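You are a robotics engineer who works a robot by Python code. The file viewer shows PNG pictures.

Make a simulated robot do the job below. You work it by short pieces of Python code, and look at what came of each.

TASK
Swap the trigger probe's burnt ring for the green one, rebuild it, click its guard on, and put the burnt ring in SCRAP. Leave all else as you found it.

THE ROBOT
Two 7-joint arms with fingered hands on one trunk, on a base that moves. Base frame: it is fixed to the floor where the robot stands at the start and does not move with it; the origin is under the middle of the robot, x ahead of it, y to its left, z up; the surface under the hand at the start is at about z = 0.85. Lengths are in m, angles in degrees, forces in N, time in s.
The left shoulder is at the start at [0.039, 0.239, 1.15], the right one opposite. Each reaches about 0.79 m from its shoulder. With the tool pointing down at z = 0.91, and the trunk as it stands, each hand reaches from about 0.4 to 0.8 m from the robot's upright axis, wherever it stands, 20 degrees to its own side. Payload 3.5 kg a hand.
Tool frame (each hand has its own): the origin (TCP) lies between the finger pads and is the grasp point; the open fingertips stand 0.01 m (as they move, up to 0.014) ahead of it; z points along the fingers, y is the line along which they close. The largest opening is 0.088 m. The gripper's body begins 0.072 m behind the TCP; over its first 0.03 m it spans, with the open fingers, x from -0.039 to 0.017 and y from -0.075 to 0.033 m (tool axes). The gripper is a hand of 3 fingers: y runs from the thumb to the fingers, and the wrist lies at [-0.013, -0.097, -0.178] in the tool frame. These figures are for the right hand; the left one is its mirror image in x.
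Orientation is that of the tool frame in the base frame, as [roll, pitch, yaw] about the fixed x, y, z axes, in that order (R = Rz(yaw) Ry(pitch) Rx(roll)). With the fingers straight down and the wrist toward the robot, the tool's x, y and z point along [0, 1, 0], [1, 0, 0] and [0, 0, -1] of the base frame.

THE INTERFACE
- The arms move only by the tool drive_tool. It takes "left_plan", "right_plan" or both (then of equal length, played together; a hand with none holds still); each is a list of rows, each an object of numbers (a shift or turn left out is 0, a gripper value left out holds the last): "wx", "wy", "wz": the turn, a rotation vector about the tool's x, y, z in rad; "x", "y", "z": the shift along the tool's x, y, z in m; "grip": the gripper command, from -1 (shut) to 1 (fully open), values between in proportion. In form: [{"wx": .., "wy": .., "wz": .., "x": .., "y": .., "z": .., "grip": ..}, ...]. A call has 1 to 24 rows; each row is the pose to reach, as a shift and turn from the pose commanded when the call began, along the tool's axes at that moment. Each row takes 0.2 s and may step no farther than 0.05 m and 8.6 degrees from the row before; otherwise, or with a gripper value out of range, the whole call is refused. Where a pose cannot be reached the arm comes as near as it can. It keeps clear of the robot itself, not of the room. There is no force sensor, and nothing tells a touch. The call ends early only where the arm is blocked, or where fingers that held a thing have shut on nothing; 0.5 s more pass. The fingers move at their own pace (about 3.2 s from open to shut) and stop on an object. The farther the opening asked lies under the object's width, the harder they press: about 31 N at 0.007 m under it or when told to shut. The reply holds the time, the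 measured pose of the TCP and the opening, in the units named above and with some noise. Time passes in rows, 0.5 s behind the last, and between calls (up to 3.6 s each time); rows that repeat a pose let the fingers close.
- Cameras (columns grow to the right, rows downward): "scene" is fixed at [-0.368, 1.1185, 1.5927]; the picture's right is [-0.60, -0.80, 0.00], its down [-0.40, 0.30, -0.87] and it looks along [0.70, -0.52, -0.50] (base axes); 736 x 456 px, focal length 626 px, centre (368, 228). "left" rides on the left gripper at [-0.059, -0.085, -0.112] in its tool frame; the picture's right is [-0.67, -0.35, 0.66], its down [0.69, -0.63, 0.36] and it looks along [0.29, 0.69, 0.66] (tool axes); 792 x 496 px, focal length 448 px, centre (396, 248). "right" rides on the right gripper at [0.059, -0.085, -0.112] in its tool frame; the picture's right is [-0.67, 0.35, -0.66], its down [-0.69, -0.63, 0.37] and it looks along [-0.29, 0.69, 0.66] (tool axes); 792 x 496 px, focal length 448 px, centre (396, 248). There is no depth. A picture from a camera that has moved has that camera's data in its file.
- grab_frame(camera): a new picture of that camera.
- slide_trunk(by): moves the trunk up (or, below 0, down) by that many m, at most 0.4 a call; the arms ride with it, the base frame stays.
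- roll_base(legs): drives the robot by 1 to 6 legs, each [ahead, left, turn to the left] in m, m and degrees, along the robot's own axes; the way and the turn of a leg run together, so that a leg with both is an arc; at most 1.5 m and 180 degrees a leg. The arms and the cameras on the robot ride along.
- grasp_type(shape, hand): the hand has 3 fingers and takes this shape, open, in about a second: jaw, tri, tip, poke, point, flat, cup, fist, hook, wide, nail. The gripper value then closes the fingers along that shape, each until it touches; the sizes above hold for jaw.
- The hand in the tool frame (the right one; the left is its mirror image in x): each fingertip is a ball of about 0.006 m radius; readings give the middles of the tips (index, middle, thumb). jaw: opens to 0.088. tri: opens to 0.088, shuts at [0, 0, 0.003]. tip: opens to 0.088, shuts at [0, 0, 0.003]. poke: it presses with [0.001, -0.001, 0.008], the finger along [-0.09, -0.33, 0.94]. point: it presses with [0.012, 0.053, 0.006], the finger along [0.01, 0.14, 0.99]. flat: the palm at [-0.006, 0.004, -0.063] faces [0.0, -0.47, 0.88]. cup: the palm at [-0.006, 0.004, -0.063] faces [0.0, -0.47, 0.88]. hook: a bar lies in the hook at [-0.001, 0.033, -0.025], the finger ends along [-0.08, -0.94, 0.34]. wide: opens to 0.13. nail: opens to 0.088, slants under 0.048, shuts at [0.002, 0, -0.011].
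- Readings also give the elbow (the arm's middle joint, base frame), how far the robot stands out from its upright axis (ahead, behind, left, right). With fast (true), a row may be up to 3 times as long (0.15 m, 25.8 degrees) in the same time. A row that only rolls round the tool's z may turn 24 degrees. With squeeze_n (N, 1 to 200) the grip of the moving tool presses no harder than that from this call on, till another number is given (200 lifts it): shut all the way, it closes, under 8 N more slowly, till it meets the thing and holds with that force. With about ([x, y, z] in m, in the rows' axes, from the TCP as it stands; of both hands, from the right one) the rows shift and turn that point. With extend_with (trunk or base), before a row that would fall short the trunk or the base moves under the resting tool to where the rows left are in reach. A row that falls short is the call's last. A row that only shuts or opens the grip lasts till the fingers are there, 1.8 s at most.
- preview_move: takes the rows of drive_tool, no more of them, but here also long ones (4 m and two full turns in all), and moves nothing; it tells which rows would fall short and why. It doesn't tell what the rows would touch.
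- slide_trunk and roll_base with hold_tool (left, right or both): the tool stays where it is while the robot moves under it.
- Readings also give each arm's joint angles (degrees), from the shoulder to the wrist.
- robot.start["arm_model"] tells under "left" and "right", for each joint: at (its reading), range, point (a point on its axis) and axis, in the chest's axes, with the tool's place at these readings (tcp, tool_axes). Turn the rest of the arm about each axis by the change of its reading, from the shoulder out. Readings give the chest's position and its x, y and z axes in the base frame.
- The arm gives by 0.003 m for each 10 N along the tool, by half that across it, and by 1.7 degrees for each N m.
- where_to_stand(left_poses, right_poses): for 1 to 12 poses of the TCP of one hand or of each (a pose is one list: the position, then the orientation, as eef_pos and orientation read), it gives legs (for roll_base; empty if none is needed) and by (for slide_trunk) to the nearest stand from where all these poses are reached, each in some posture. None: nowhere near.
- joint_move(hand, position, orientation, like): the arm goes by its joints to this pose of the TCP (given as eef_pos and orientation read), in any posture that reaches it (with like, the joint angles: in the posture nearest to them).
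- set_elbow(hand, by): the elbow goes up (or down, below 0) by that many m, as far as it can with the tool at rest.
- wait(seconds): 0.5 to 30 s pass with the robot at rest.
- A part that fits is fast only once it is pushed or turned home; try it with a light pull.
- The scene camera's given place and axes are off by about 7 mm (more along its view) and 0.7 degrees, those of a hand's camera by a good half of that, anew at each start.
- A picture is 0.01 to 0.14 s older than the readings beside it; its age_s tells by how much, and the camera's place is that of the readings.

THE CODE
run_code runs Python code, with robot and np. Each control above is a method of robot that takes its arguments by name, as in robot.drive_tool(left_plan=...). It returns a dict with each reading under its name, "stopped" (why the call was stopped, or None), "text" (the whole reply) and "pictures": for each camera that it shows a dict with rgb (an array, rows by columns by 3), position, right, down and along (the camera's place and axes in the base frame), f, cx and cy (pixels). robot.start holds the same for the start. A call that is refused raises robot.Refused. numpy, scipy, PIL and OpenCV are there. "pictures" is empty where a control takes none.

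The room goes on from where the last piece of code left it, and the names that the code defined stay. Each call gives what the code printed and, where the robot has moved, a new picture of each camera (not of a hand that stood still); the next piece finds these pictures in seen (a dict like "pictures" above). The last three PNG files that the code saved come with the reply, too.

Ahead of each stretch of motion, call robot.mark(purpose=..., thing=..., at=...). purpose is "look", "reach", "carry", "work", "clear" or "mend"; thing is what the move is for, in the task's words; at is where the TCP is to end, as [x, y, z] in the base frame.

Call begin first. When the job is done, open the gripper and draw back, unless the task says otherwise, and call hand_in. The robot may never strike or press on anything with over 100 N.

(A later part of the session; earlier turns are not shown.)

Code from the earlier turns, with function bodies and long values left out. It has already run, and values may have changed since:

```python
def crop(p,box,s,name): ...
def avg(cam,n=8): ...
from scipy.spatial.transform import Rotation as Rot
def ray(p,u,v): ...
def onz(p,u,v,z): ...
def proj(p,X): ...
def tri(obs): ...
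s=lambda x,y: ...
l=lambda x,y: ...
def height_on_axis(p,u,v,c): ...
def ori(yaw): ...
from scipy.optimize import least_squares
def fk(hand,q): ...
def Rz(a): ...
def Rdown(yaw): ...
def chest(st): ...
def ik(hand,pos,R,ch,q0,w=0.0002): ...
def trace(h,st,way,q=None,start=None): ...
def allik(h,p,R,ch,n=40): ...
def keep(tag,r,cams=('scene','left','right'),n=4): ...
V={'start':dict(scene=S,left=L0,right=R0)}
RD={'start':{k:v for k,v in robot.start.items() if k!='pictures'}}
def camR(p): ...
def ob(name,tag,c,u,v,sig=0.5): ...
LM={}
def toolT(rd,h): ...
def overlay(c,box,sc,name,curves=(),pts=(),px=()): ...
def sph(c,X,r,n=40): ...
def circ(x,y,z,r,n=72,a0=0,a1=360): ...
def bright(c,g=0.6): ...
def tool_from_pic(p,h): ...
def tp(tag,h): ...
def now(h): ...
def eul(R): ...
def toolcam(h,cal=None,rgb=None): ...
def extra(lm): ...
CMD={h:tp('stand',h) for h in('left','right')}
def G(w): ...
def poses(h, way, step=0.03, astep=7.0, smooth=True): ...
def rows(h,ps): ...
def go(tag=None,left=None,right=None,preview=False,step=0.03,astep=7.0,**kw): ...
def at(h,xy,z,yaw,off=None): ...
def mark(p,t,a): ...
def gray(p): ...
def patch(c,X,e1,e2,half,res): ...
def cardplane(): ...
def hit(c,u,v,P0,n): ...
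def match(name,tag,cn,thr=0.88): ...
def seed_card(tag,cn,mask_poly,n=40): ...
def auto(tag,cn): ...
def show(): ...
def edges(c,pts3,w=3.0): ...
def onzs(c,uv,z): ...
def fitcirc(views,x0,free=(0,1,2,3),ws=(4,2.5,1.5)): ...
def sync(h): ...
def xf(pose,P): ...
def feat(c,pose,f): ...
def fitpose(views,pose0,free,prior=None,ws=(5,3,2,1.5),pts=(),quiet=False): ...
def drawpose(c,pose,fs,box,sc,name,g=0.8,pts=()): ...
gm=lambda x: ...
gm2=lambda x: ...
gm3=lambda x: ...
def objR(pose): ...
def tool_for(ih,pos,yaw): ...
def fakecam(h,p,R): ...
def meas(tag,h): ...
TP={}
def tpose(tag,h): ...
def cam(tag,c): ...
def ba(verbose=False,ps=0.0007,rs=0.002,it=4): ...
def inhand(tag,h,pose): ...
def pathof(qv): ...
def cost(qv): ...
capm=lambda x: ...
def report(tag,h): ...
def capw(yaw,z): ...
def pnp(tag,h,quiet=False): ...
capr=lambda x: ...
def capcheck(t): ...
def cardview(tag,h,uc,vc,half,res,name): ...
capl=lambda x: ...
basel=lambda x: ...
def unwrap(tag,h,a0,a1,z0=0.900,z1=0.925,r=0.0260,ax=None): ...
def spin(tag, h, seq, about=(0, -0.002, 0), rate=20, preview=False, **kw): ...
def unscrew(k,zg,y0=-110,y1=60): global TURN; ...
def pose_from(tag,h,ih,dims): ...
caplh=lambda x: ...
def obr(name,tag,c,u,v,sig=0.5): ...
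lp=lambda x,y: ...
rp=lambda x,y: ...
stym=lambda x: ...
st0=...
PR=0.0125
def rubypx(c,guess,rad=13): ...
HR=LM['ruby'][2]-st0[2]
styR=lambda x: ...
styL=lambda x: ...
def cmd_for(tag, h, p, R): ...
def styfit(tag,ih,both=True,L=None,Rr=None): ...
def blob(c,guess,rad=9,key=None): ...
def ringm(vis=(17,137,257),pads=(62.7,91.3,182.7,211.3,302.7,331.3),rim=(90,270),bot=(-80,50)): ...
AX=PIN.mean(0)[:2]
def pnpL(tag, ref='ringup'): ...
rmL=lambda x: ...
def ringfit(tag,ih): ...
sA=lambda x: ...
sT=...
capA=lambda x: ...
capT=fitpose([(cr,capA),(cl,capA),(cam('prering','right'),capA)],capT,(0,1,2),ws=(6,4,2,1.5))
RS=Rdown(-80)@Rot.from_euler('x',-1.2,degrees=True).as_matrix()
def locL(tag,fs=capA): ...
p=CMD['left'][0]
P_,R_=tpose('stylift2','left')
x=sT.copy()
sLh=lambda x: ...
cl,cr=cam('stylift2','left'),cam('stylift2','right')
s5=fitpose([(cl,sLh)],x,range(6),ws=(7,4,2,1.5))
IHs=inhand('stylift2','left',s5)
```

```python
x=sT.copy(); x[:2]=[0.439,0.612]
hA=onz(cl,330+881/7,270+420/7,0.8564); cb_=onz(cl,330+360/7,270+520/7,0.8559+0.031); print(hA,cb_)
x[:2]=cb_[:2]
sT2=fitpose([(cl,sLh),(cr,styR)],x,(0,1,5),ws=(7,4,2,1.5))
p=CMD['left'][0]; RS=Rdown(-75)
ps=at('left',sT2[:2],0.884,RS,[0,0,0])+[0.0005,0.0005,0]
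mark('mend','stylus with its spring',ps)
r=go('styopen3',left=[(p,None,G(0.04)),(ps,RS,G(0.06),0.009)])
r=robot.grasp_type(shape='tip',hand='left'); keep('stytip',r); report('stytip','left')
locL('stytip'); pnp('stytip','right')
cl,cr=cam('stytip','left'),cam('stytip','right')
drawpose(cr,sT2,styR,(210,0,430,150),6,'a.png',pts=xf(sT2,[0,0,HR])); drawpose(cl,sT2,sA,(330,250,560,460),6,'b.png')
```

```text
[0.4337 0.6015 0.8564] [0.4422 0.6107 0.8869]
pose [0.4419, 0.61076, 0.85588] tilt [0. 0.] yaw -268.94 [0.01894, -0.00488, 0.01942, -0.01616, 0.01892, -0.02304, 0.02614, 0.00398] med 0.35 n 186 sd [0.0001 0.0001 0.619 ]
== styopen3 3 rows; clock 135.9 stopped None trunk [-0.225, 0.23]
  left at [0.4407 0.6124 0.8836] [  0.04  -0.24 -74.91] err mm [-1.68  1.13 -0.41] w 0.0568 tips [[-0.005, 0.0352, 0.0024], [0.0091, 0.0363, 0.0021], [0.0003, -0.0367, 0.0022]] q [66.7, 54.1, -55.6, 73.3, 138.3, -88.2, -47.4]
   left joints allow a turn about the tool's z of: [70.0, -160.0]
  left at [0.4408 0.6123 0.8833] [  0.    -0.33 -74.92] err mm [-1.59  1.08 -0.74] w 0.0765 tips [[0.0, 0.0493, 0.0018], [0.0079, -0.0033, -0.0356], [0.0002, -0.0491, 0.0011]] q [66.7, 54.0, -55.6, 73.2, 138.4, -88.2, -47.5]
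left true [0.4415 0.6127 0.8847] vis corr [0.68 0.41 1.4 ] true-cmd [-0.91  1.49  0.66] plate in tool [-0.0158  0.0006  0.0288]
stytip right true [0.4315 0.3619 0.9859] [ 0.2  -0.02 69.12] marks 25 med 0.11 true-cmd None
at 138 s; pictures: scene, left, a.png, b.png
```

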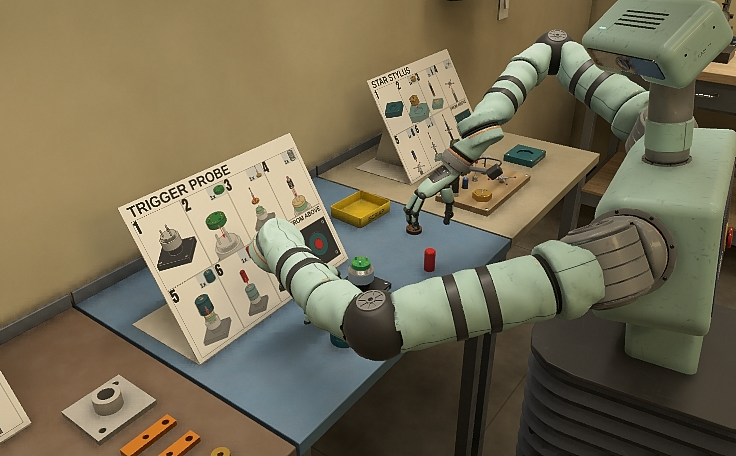

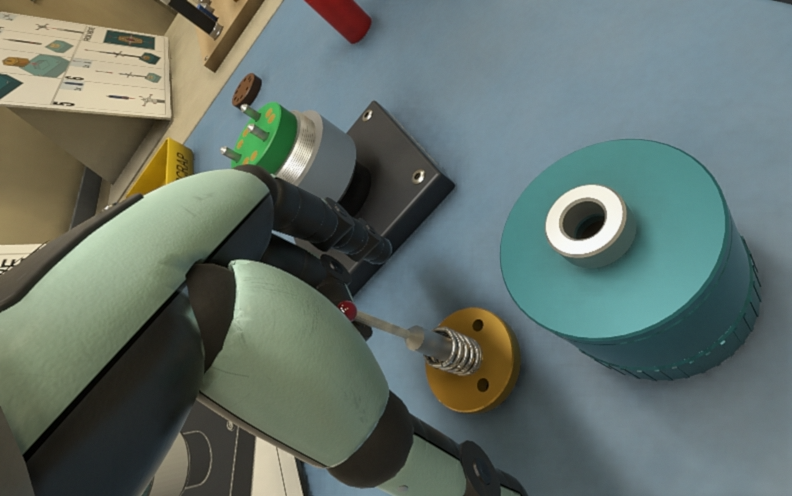

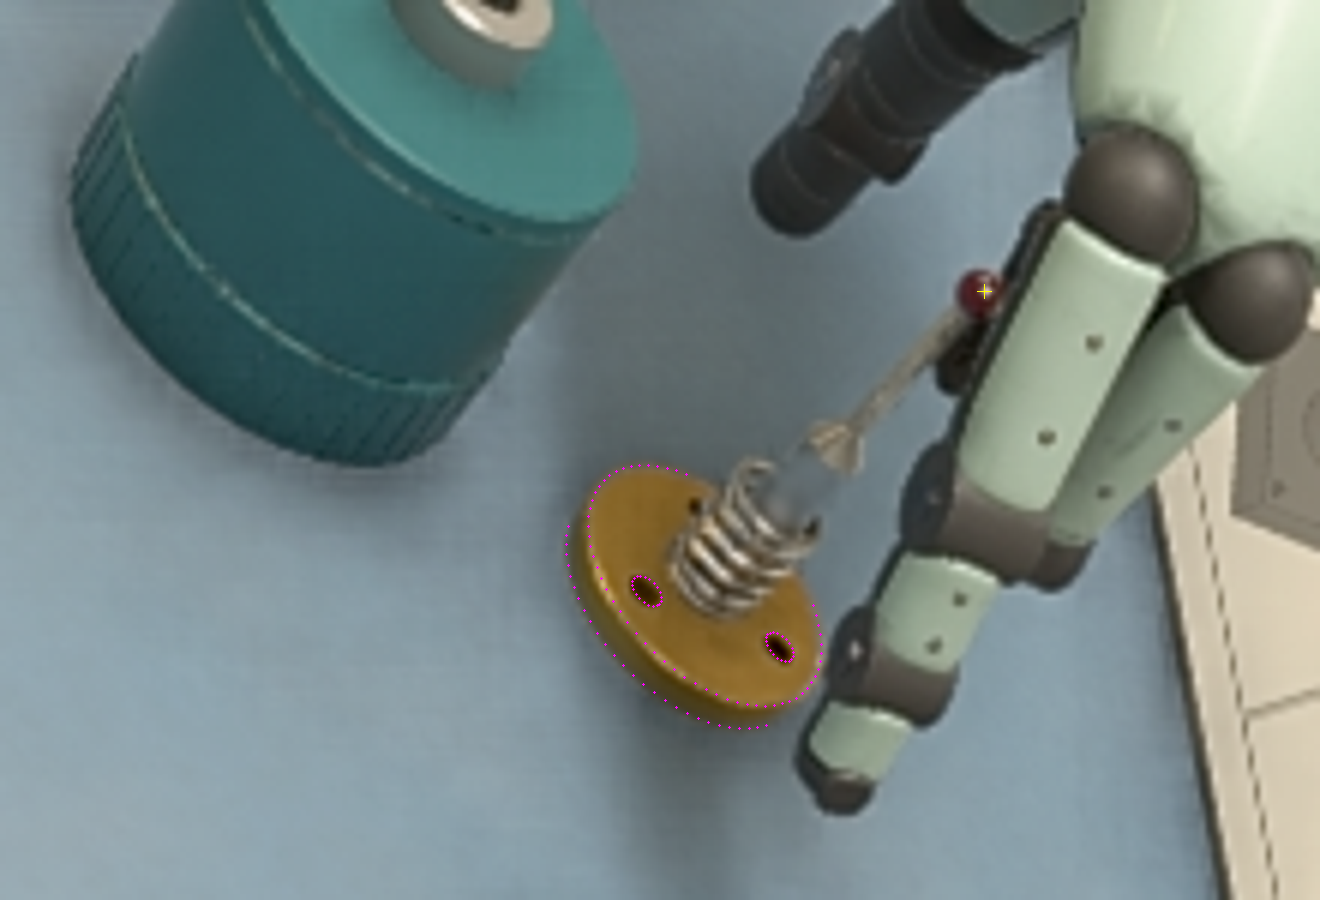

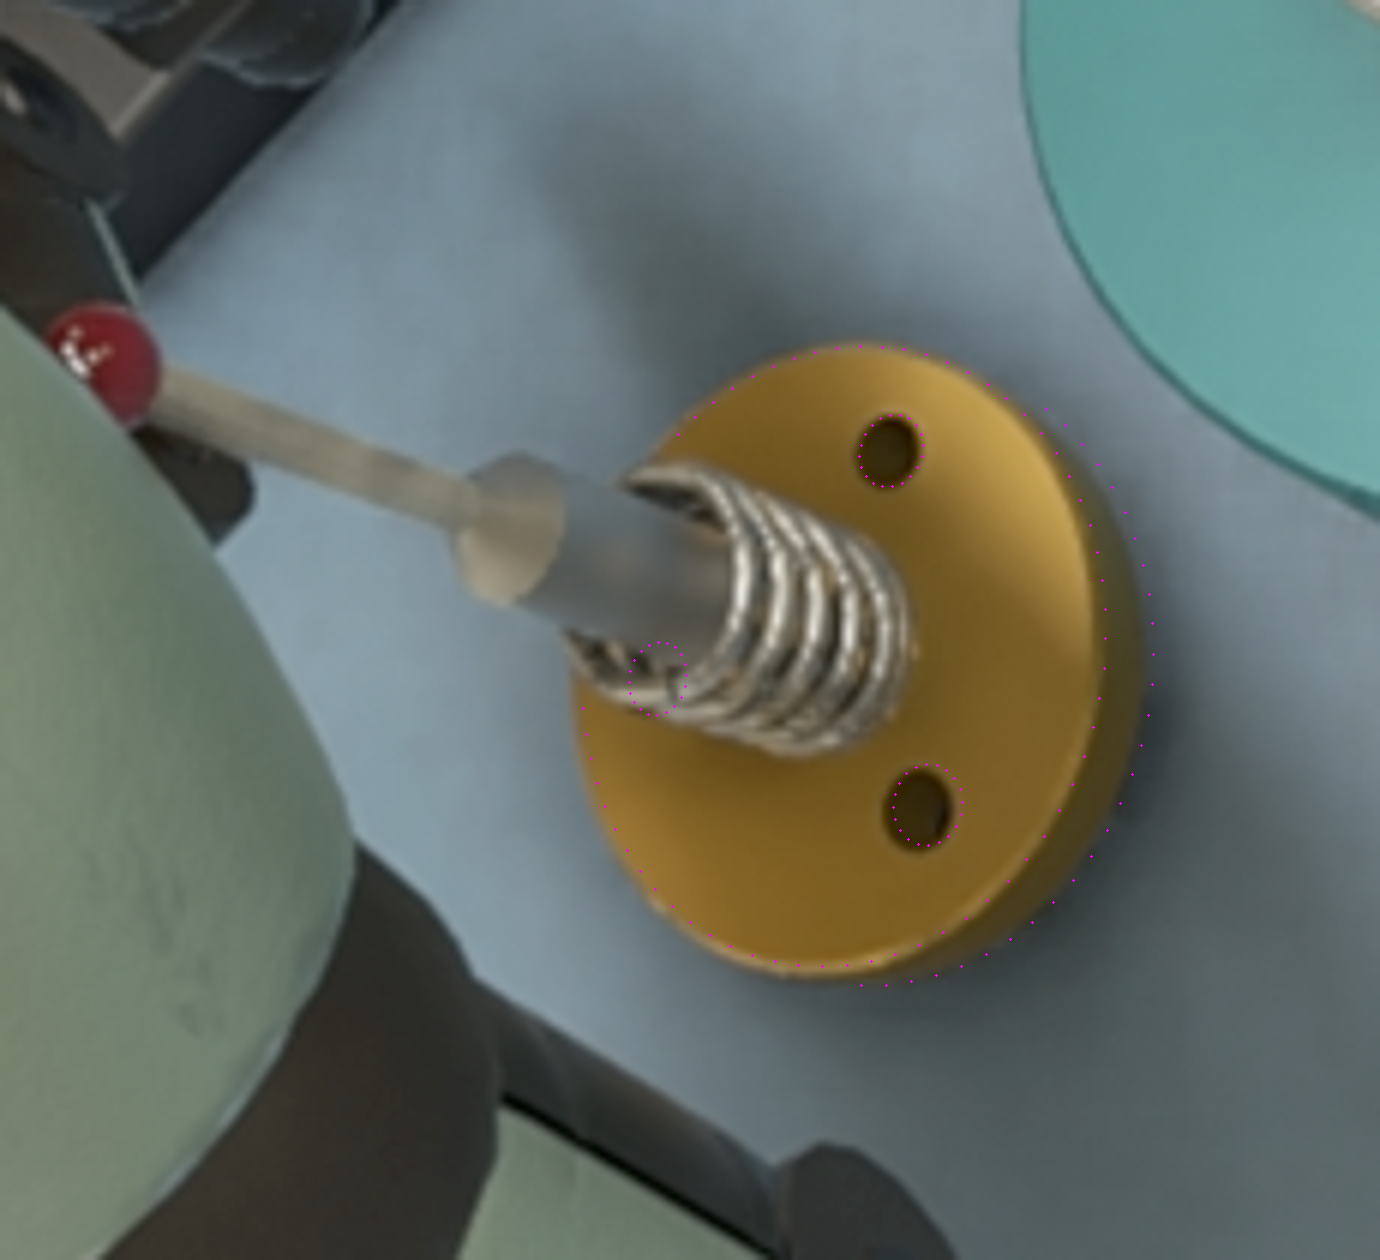

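```python
sT=sT2
RS=Rdown(-75)@Rot.from_euler('y',-9,degrees=True).as_matrix(); print('ruby in tool',RS.T@[0,0,0.034])
ps=at('left',sT[:2],0.8559+0.0252,RS,[0,0,0.0027])+[0.0009,-0.0012,-0.0002]
r=go('stynarrow',left=[(ps,RS,G(0.017)),(ps,RS,G(0.016))],astep=5)
locL('stynarrow'); pnp('stynarrow','right')
def tipsover(tag,h,cn,box,sc,name,extra_=()):
    c=cam(tag,cn); p,R=tpose(tag,h); T=[p+R@np.array(t) for t in RD[tag][h+'_fingertips']]
    overlay(bright(c,0.6),box,sc,name,[sph(c,t,0.006) for t in T]+list(extra_),T)
cl,cr=cam('stynarrow','left'),cam('stynarrow','right')
tipsover('stynarrow','left','left',(340,250,530,430),7,'a.png',[feat(cl,sT,f) for f in sLh])
tipsover('stynarrow','left','right',(290,30,410,140),11,'b.png',[feat(cr,sT,f) for f in styR+[] ] if False else [feat(cr,sT,f) for f in styR(sT)])
P_,R_=tpose('stynarrow','left'); print('stem in tool',R_.T@(sT[:3]+[0,0,0.0252]-P_))
```

```text
ruby in tool [-0.0053  0.     -0.0336]
== stynarrow 3 rows; clock 141.6 stopped None trunk [-0.225, 0.23]
  left at [0.4435 0.6094 0.8837] [ -8.87   0.04 -74.97] err mm [ 0.26 -0.27  0.15] w 0.0166 tips [[-0.0003, 0.0074, 0.0023], [0.0079, -0.0032, -0.0417], [-0.0011, -0.0107, 0.0015]] q [71.2, 48.9, -59.2, 62.3, 146.3, -98.8, -42.8]
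   left joints allow a turn about the tool's z of: [40.0, -200.0]
left true [0.4434 0.6095 0.8823] vis corr [-0.1   0.06 -1.45] true-cmd [ 0.16 -0.21 -1.3 ] plate in tool [ 0.003  -0.0016  0.0262]
stynarrow right true [0.4316 0.3618 0.9859] [ 0.2  -0.03 69.12] marks 25 med 0.11 true-cmd None
Traceback (most recent call last):
  File "code76", line 11, in <module>
    tipsover('stynarrow','left','left',(340,250,530,430),7,'a.png',[feat(cl,sT,f) for f in sLh])
                                                                                           ^^^
TypeError: 'function' object is not iterable
at 142 s; pictures: scene, left
```

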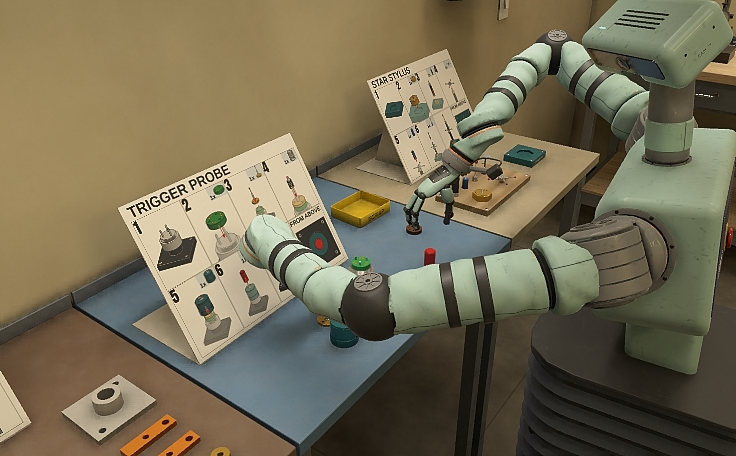

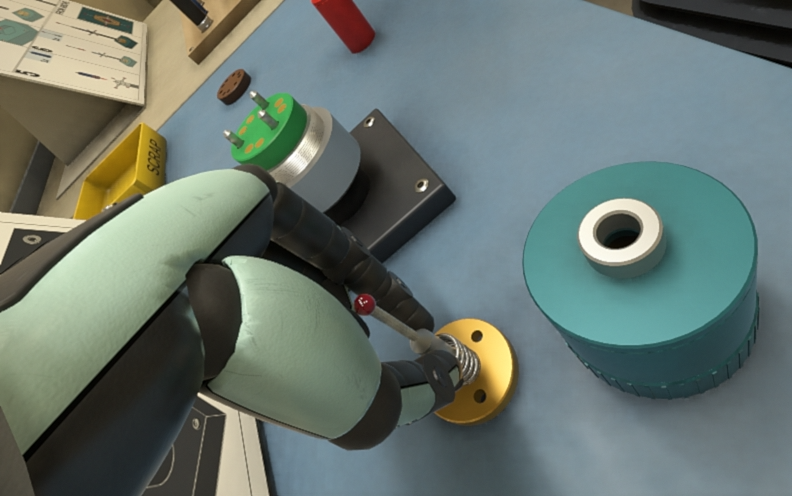

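```python
def locL2(tag,px):
    TP.pop((tag,'left'),None); p0,R0=meas(tag,'left'); c=cam(tag,'left')
    x=fitpose([(c,capA)],capT,(0,1,2),ws=(7,4,2,1.5),prior=lambda y:(y[:3]-capT[:3])/0.002,quiet=True)
    X=np.array([LM[n] for n in px]+[capT[:3]]); U=np.array(list(px.values())+[proj(c,x[:3])])
    f=lambda d:np.r_[((proj(fakecam('left',p0+d[:3],Rot.from_rotvec(d[3:]).as_matrix()@R0),X)-U)/0.5).ravel(),d[:3]/0.0007,d[3:]/0.002]
    r=least_squares(f,np.zeros(6),x_scale=0.001); d=r.x; TP[(tag,'left')]=(p0+d[:3],Rot.from_rotvec(d[3:]).as_matrix()@R0); print(d,r.fun)
locL2('stynarrow',{})
cl,cr=cam('stynarrow','left'),cam('stynarrow','right')
sLt=lambda x:[('c',0,x[6],-80,120),('o',0.0005,PR,17,0.0023),('o',0.0005,PR,137,0.0023)]
sRt=lambda x:[('c',0,x[6],-140,0),('c',-0.005,0.019,-70,10),('o',0.0005,PR,137,0.0023)]
ru=rubypx(cl,(365,304),15)
s6=fitpose([(cl,sLt),(cr,sRt)],sT,range(6),pts=[(cl,[0,0,HR],ru,3)],prior=lambda y:(y[2]-sT[2])/0.0003)
tipsover('stynarrow','left','left',(340,250,530,430),7,'a.png',[feat(cl,s6,f) for f in sLh(s6)])
tipsover('stynarrow','left','right',(290,30,410,140),11,'b.png',[feat(cr,s6,f) for f in styR(s6)])
P_,R_=tpose('stynarrow','left'); print('stem in tool',R_.T@(xf(s6,[0,0,0.0252])[0]-P_))
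```

```text
[-0.      0.0006 -0.0004 -0.0001 -0.0002 -0.0003] [ 0.0757  0.1611 -0.0284  0.8979 -0.5068 -0.0404 -0.0967 -0.169 ]
pose [0.44198, 0.61069, 0.85582] tilt [ 0.36 -0.14] yaw -269.88 [0.01894, -0.00488, 0.01942, -0.01616, 0.01892, -0.02304, 0.02614, 0.00398] med 0.27 n 145 sd [0.0001 0.0001 0.0001 0.0026 0.0024 0.451 ]
stem in tool [-0.001  -0.0009  0.0025]
at 142 s; pictures: a.png, b.png
```

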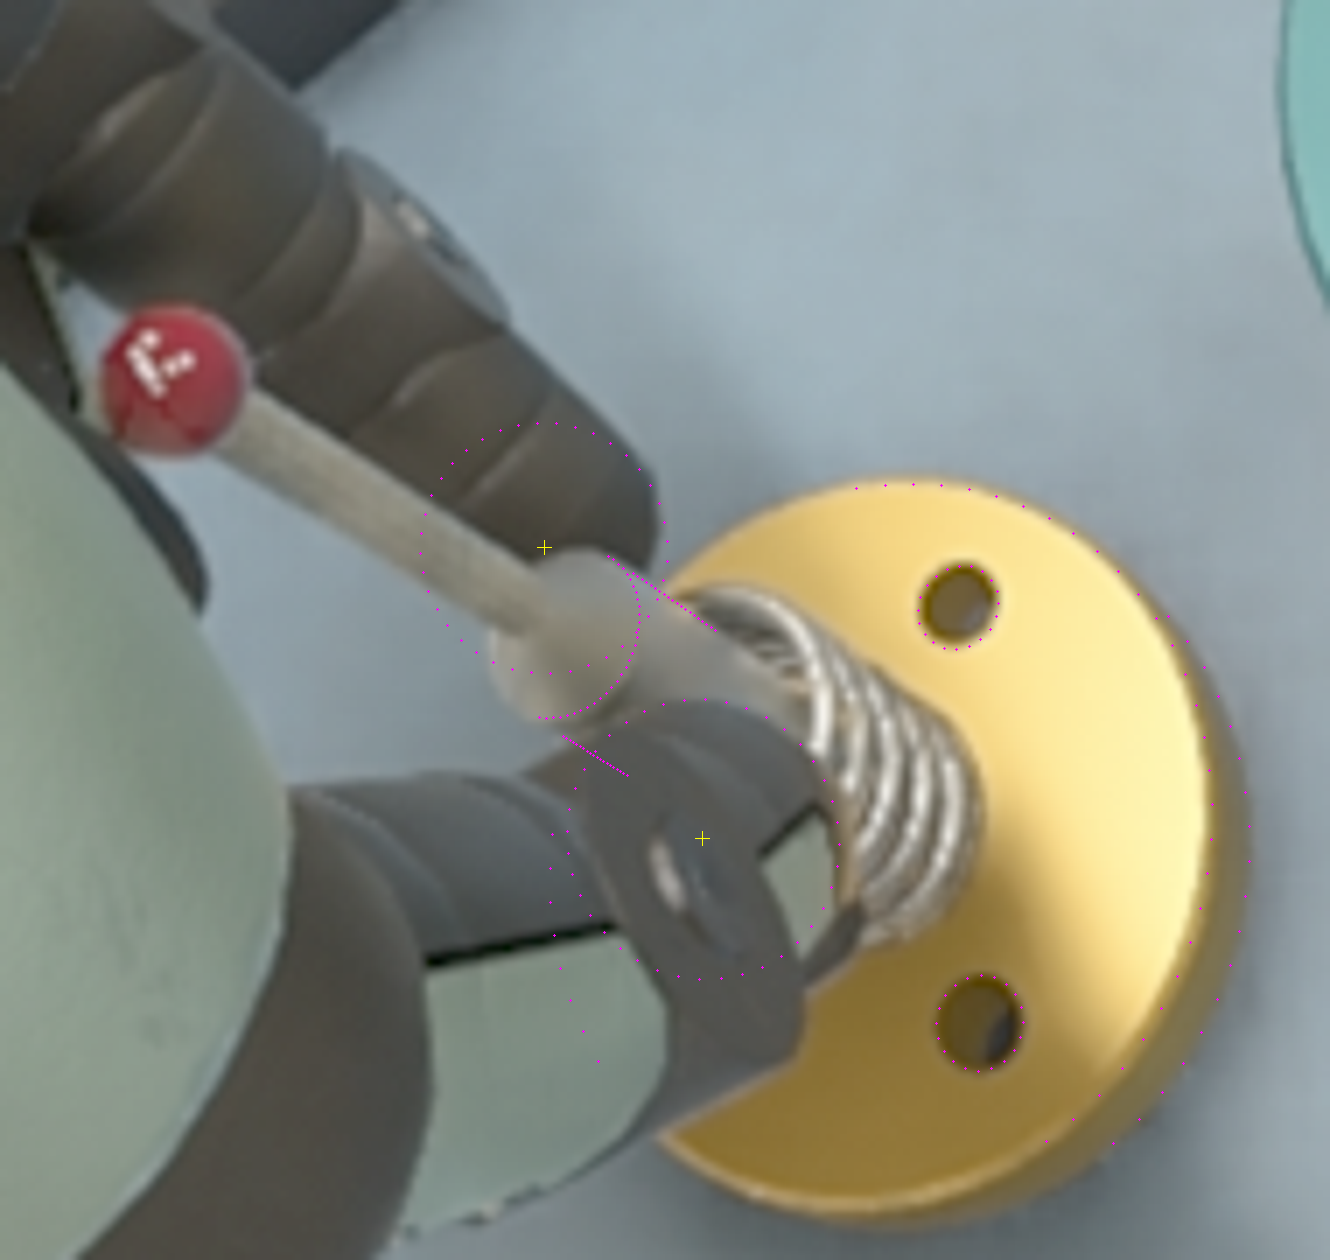

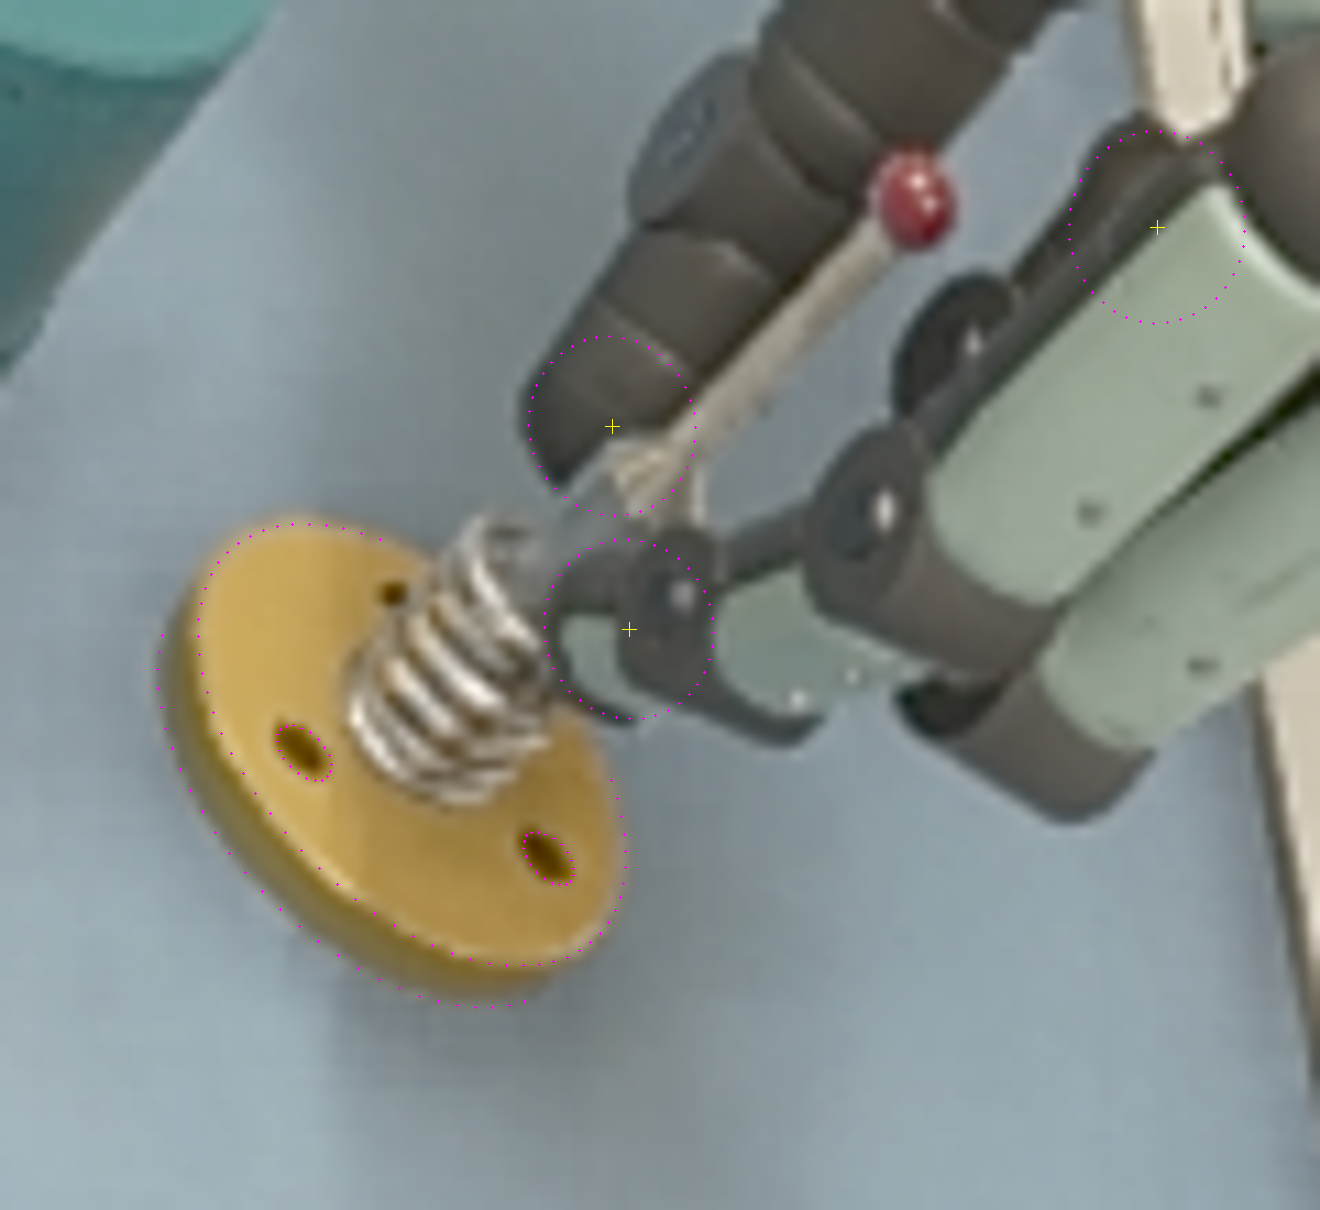

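```python
p=CMD['left'][0]; IHs=inhand('stynarrow','left',s6)
mark('carry','stylus with its spring',[*AX,0.956])
r=go('stylift3',left=[(p,RS,-1),(p+[0,0,0.007],RS,None,0.0035)],squeeze_n=6)
locL2('stylift3',{}); pnp('stylift3','right')
def styfit2(tag,ih,L,Rr,ws=(6,4,2.5,1.5),dyaw=0):
    cl,cr=cam(tag,'left'),cam(tag,'right'); x=pose_from(tag,'left',ih,st0); x[5]+=dyaw; pts=[]
    for c,rad in((cl,26),(cr,14)):
        try: pts.append((c,[0,0,HR],rubypx(c,proj(c,xf(x,[0,0,HR])[0]),rad),3))
        except Exception as e: print('no ruby')
    s_=fitpose([(cl,L),(cr,Rr)],x,range(6),pts=pts,ws=ws)
    u,v=np.int32(proj(cr,s_[:3])); drawpose(cr,s_,Rr,(u-70,v-95,u+110,v+65),7,'a.png',pts=xf(s_,[0,0,HR]))
    drawpose(cl,s_,L,(340,270,570,450),6,'b.png',pts=xf(s_,[0,0,HR])); ih2=inhand(tag,'left',s_)
    print('in hand',ih2[0],'grip pt',ih2[0]+ih2[1]@[0,0,0.0252],'turned by',Rot.from_matrix(ih2[1]@ih[1].T).as_rotvec(degrees=True)); return s_,ih2
s7,IHs7=styfit2('stylift3',IHs,sLt,sRt)
```

```text
== stylift3 3 rows; clock 143.3 stopped None trunk [-0.225, 0.23]
  left at [0.4427 0.6086 0.8912] [ -8.89   0.07 -75.04] err mm [-0.52 -1.05  0.6 ] w 0.0031 tips [[-0.0009, 0.0066, 0.0047], [0.0077, -0.0032, -0.0462], [-0.0001, -0.0092, 0.0023]] q [71.8, 49.6, -59.1, 63.3, 146.8, -99.2, -41.7]
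   left joints allow a turn about the tool's z of: [40.0, -200.0]
[ 0.      0.0004 -0.0002 -0.     -0.0001 -0.0002] [ 0.0344  0.0972  0.0375  0.5046 -0.2648 -0.0122 -0.0488 -0.0947]
stylift3 right true [0.4315 0.3618 0.986 ] [ 0.19 -0.03 69.13] marks 25 med 0.1 true-cmd None
pose [0.44071, 0.60955, 0.86467] tilt [ 1.29 -0.42] yaw 90.14 [0.01894, -0.00488, 0.01942, -0.01616, 0.01892, -0.02304, 0.02614, 0.00398] med 0.28 n 144 sd [0.0001 0.0001 0.0001 0.0023 0.0022 0.4726]
in hand [ 0.0023 -0.0011  0.0263] grip pt [-0.0019 -0.0006  0.0014] turned by [ 0.769   0.5366 -0.2064]
at 143 s; pictures: scene, left, a.png, b.png
```

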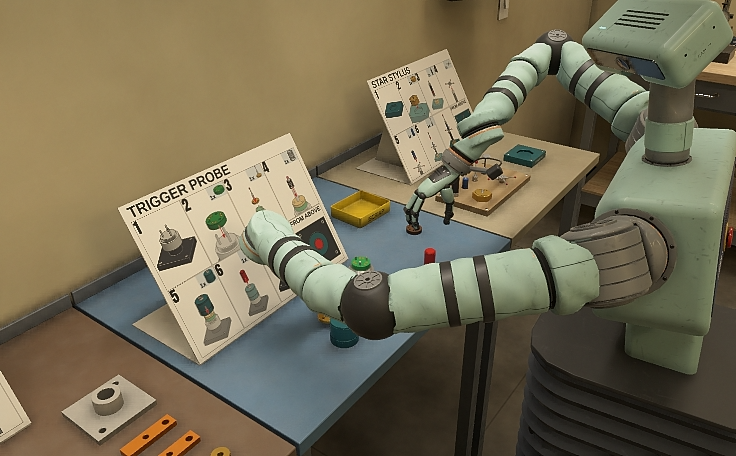

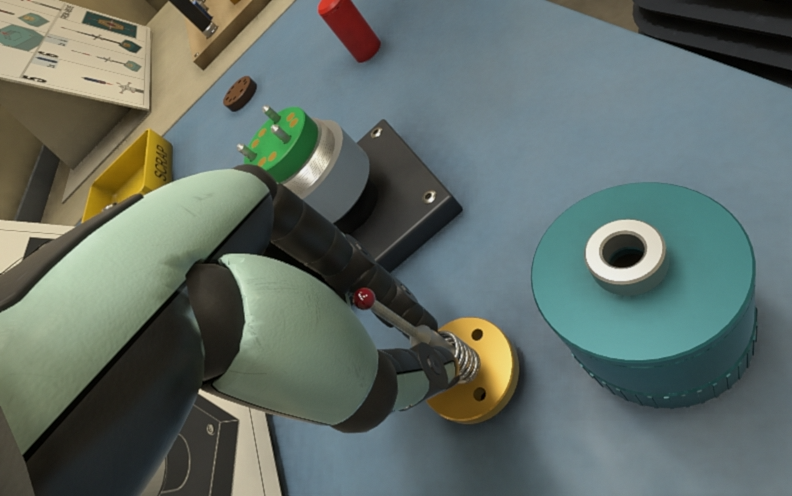

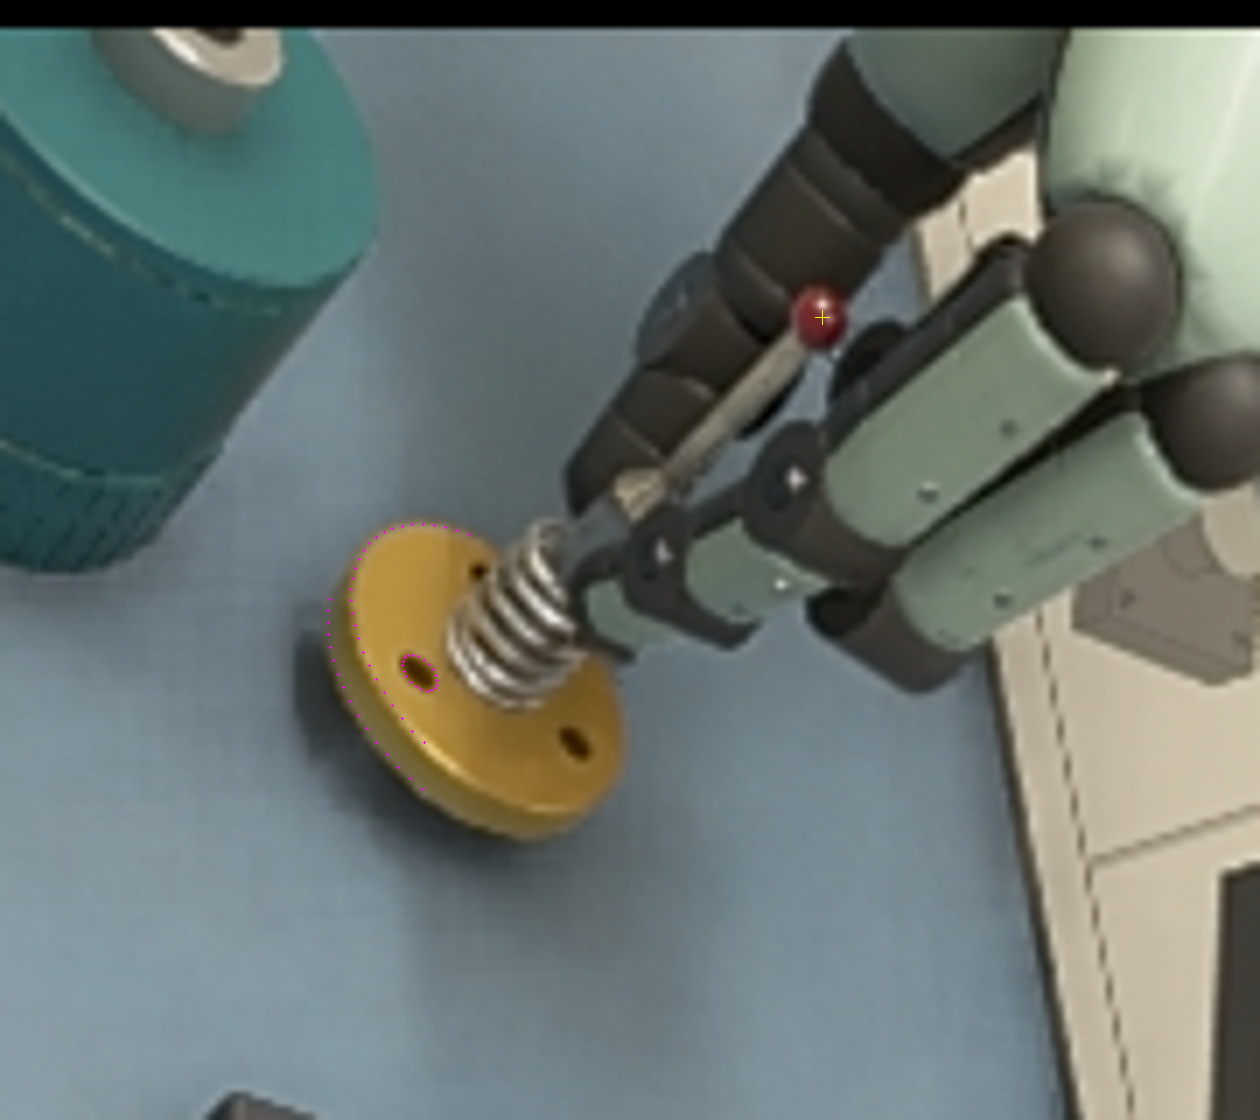

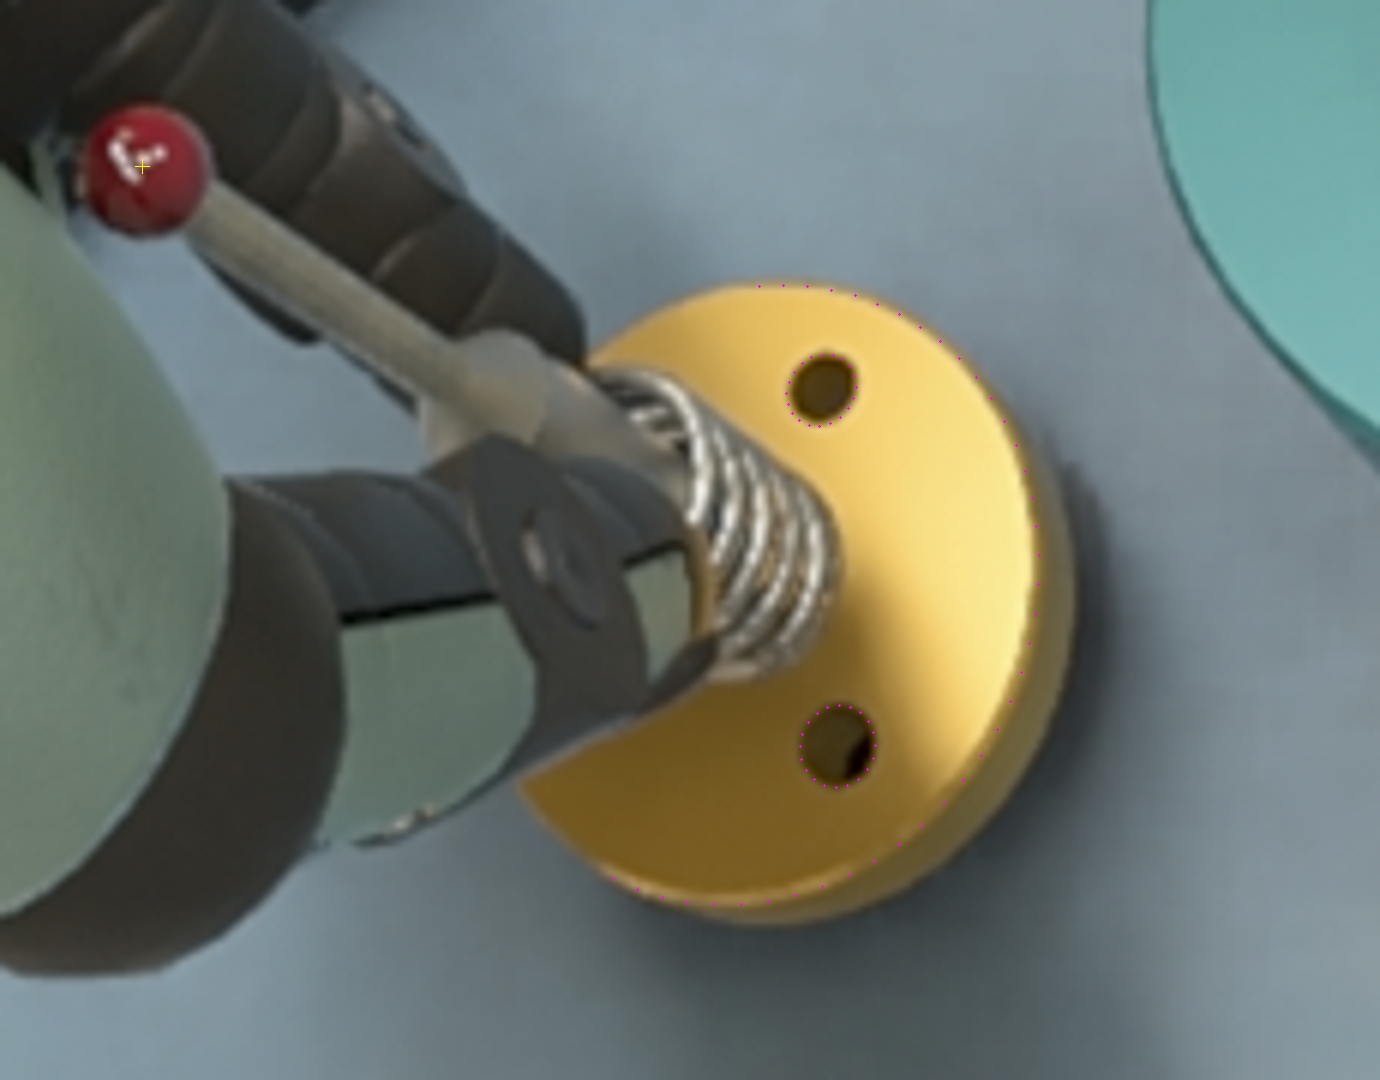

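```python
import inspect
crop(V['stylift3']['left'],(0,0,792,496),1.6,'a.png'); crop(V['stylift3']['right'],(300,60,620,300),4,'b.png'); crop(V['stylift3']['scene'],(200,100,560,340),3.5,'c.png')
```

```text
at 143 s; pictures: a.png, b.png, c.png
```

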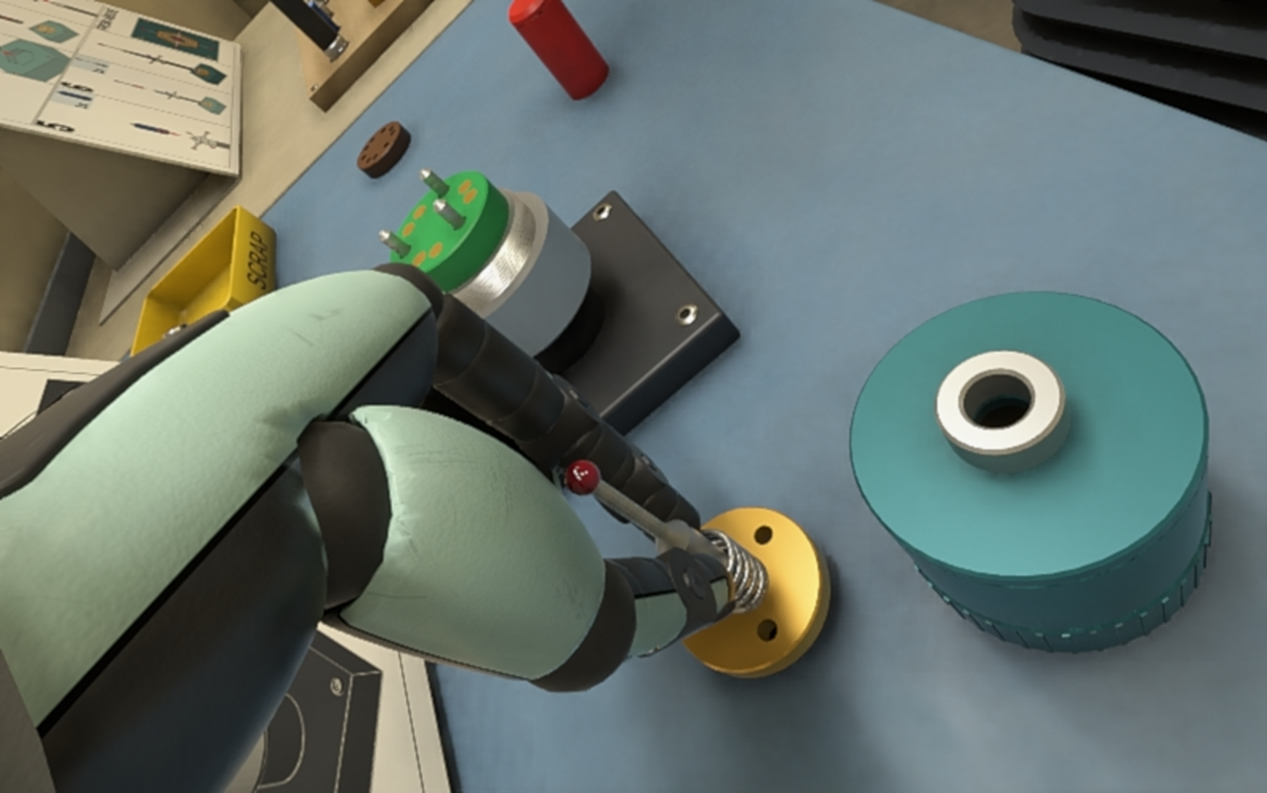

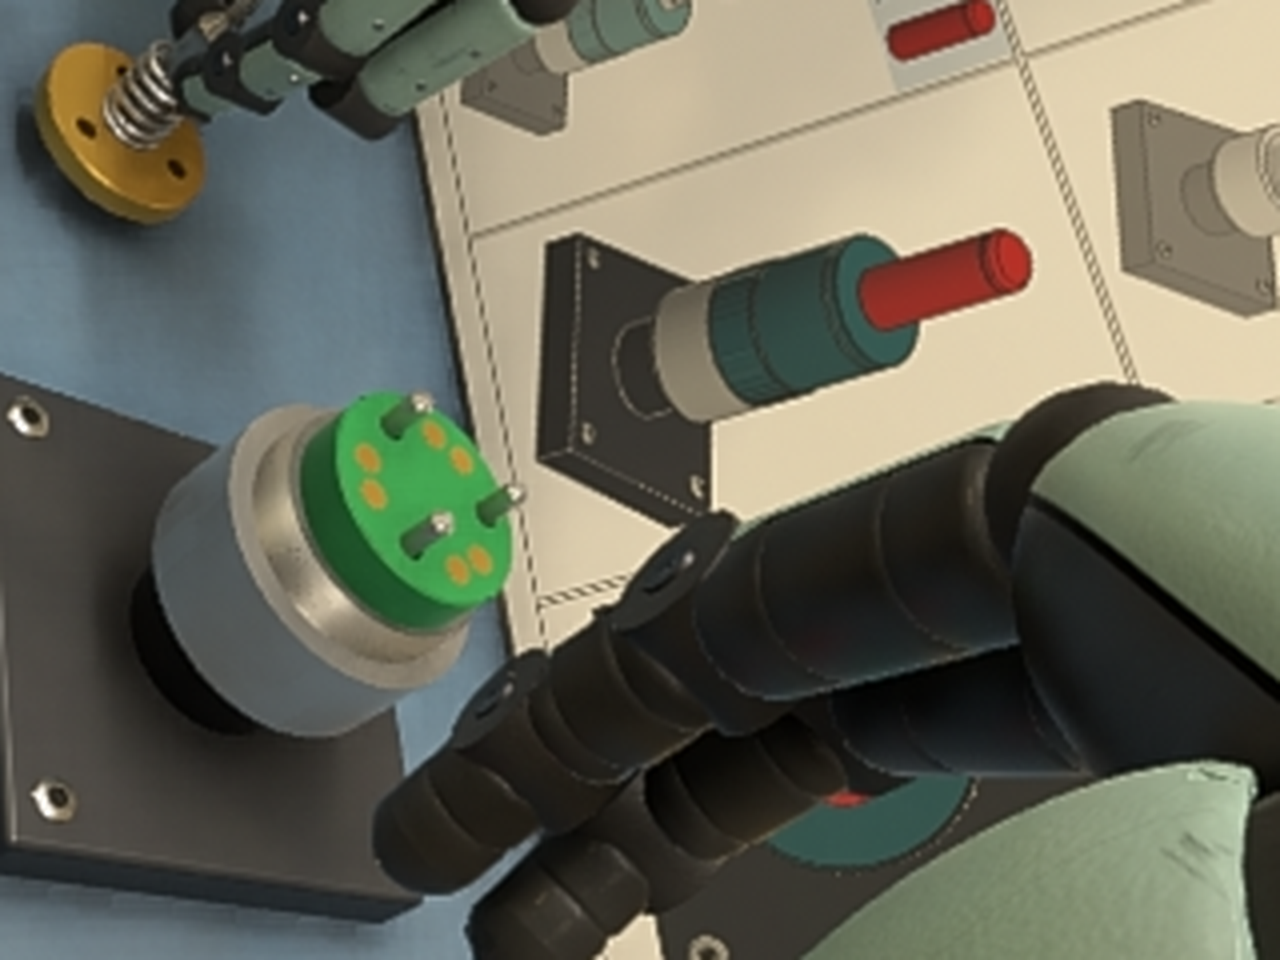

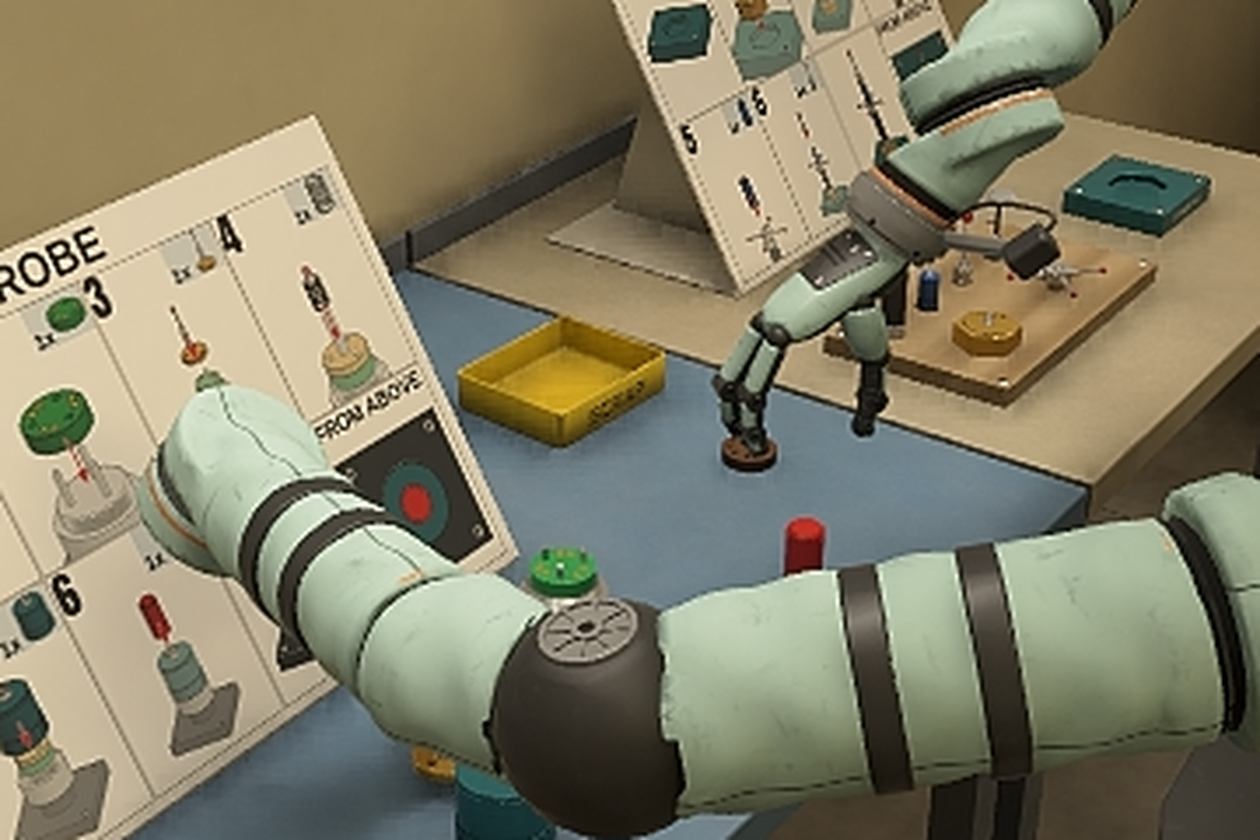

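```python
AXS=np.array([0.4810,0.5004])
def sw(tag,ih,pos,yaw,st=None):
    p,R=cmd_for(tag,'left',*tool_for(ih,pos,yaw)); return (p,R,None) if st is None else (p,R,None,st)
way=[sw('stylift3',IHs7,[0.445,0.597,0.885],94),sw('stylift3',IHs7,[0.458,0.562,0.933],107),sw('stylift3',IHs7,[0.467,0.538,0.946],114),sw('stylift3',IHs7,[*AXS,0.943],120)]
for w in way: print(w[0],eul(w[1]))
go(left=way,step=0.018,preview=True)
mark('carry','stylus',way[-1][0])
r=go('styover',left=way,step=0.018)
pnp('styover','left'); pnp('styover','right')
s8,IHs8=styfit2('styover',IHs7,sLt,sRt)
```

```text
[0.4477 0.5979 0.9109] [ -9.75  -1.13 -71.14]
[0.4606 0.5633 0.9589] [ -9.76  -1.1  -58.13]
[0.4695 0.5396 0.9719] [ -9.76  -1.08 -51.13]
[0.4834 0.5022 0.9689] [ -9.76  -1.07 -45.13]
11 rows every row is in reach
left fingertips at the last pose, as now bent (base frame): [[0.487, 0.496, 0.965], [0.492, 0.516, 1.013], [0.477, 0.508, 0.967]]
== styover 11 rows; clock 146.1 stopped None trunk [-0.225, 0.23]
  left at [0.4832 0.5009 0.9678] [ -9.94  -1.16 -45.1 ] err mm [-0.22 -1.35 -1.09] w 0.0031 tips [[-0.0009, 0.0066, 0.0047], [0.0082, -0.0021, -0.0486], [-0.0001, -0.0092, 0.0023]] q [79.9, 52.8, -63.4, 86.6, 126.5, -68.8, -2.0]
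   left joints allow a turn about the tool's z of: [60.0, -160.0]
styover left true [0.4832 0.5008 0.9678] [ -9.94  -1.16 -45.1 ] marks 1 med 0.0 true-cmd [-0.22 -1.38 -1.08]
styover right true [0.4316 0.3617 0.9858] [ 0.21 -0.02 69.13] marks 14 med 0.08 true-cmd None
pose [0.48008, 0.50041, 0.94223] tilt [1.09 1.42] yaw 120.94 [0.01894, -0.00488, 0.01942, -0.01616, 0.01892, -0.02304, 0.02614, 0.00398] med 0.16 n 136 sd [0.0001 0.0001 0.0001 0.0019 0.0023 0.435 ]
in hand [ 0.002  -0.0024  0.0256] grip pt [-0.0023 -0.0011  0.0008] turned by [ 1.6983  0.1062 -1.1554]
at 146 s; pictures: scene, left, a.png, b.png
```

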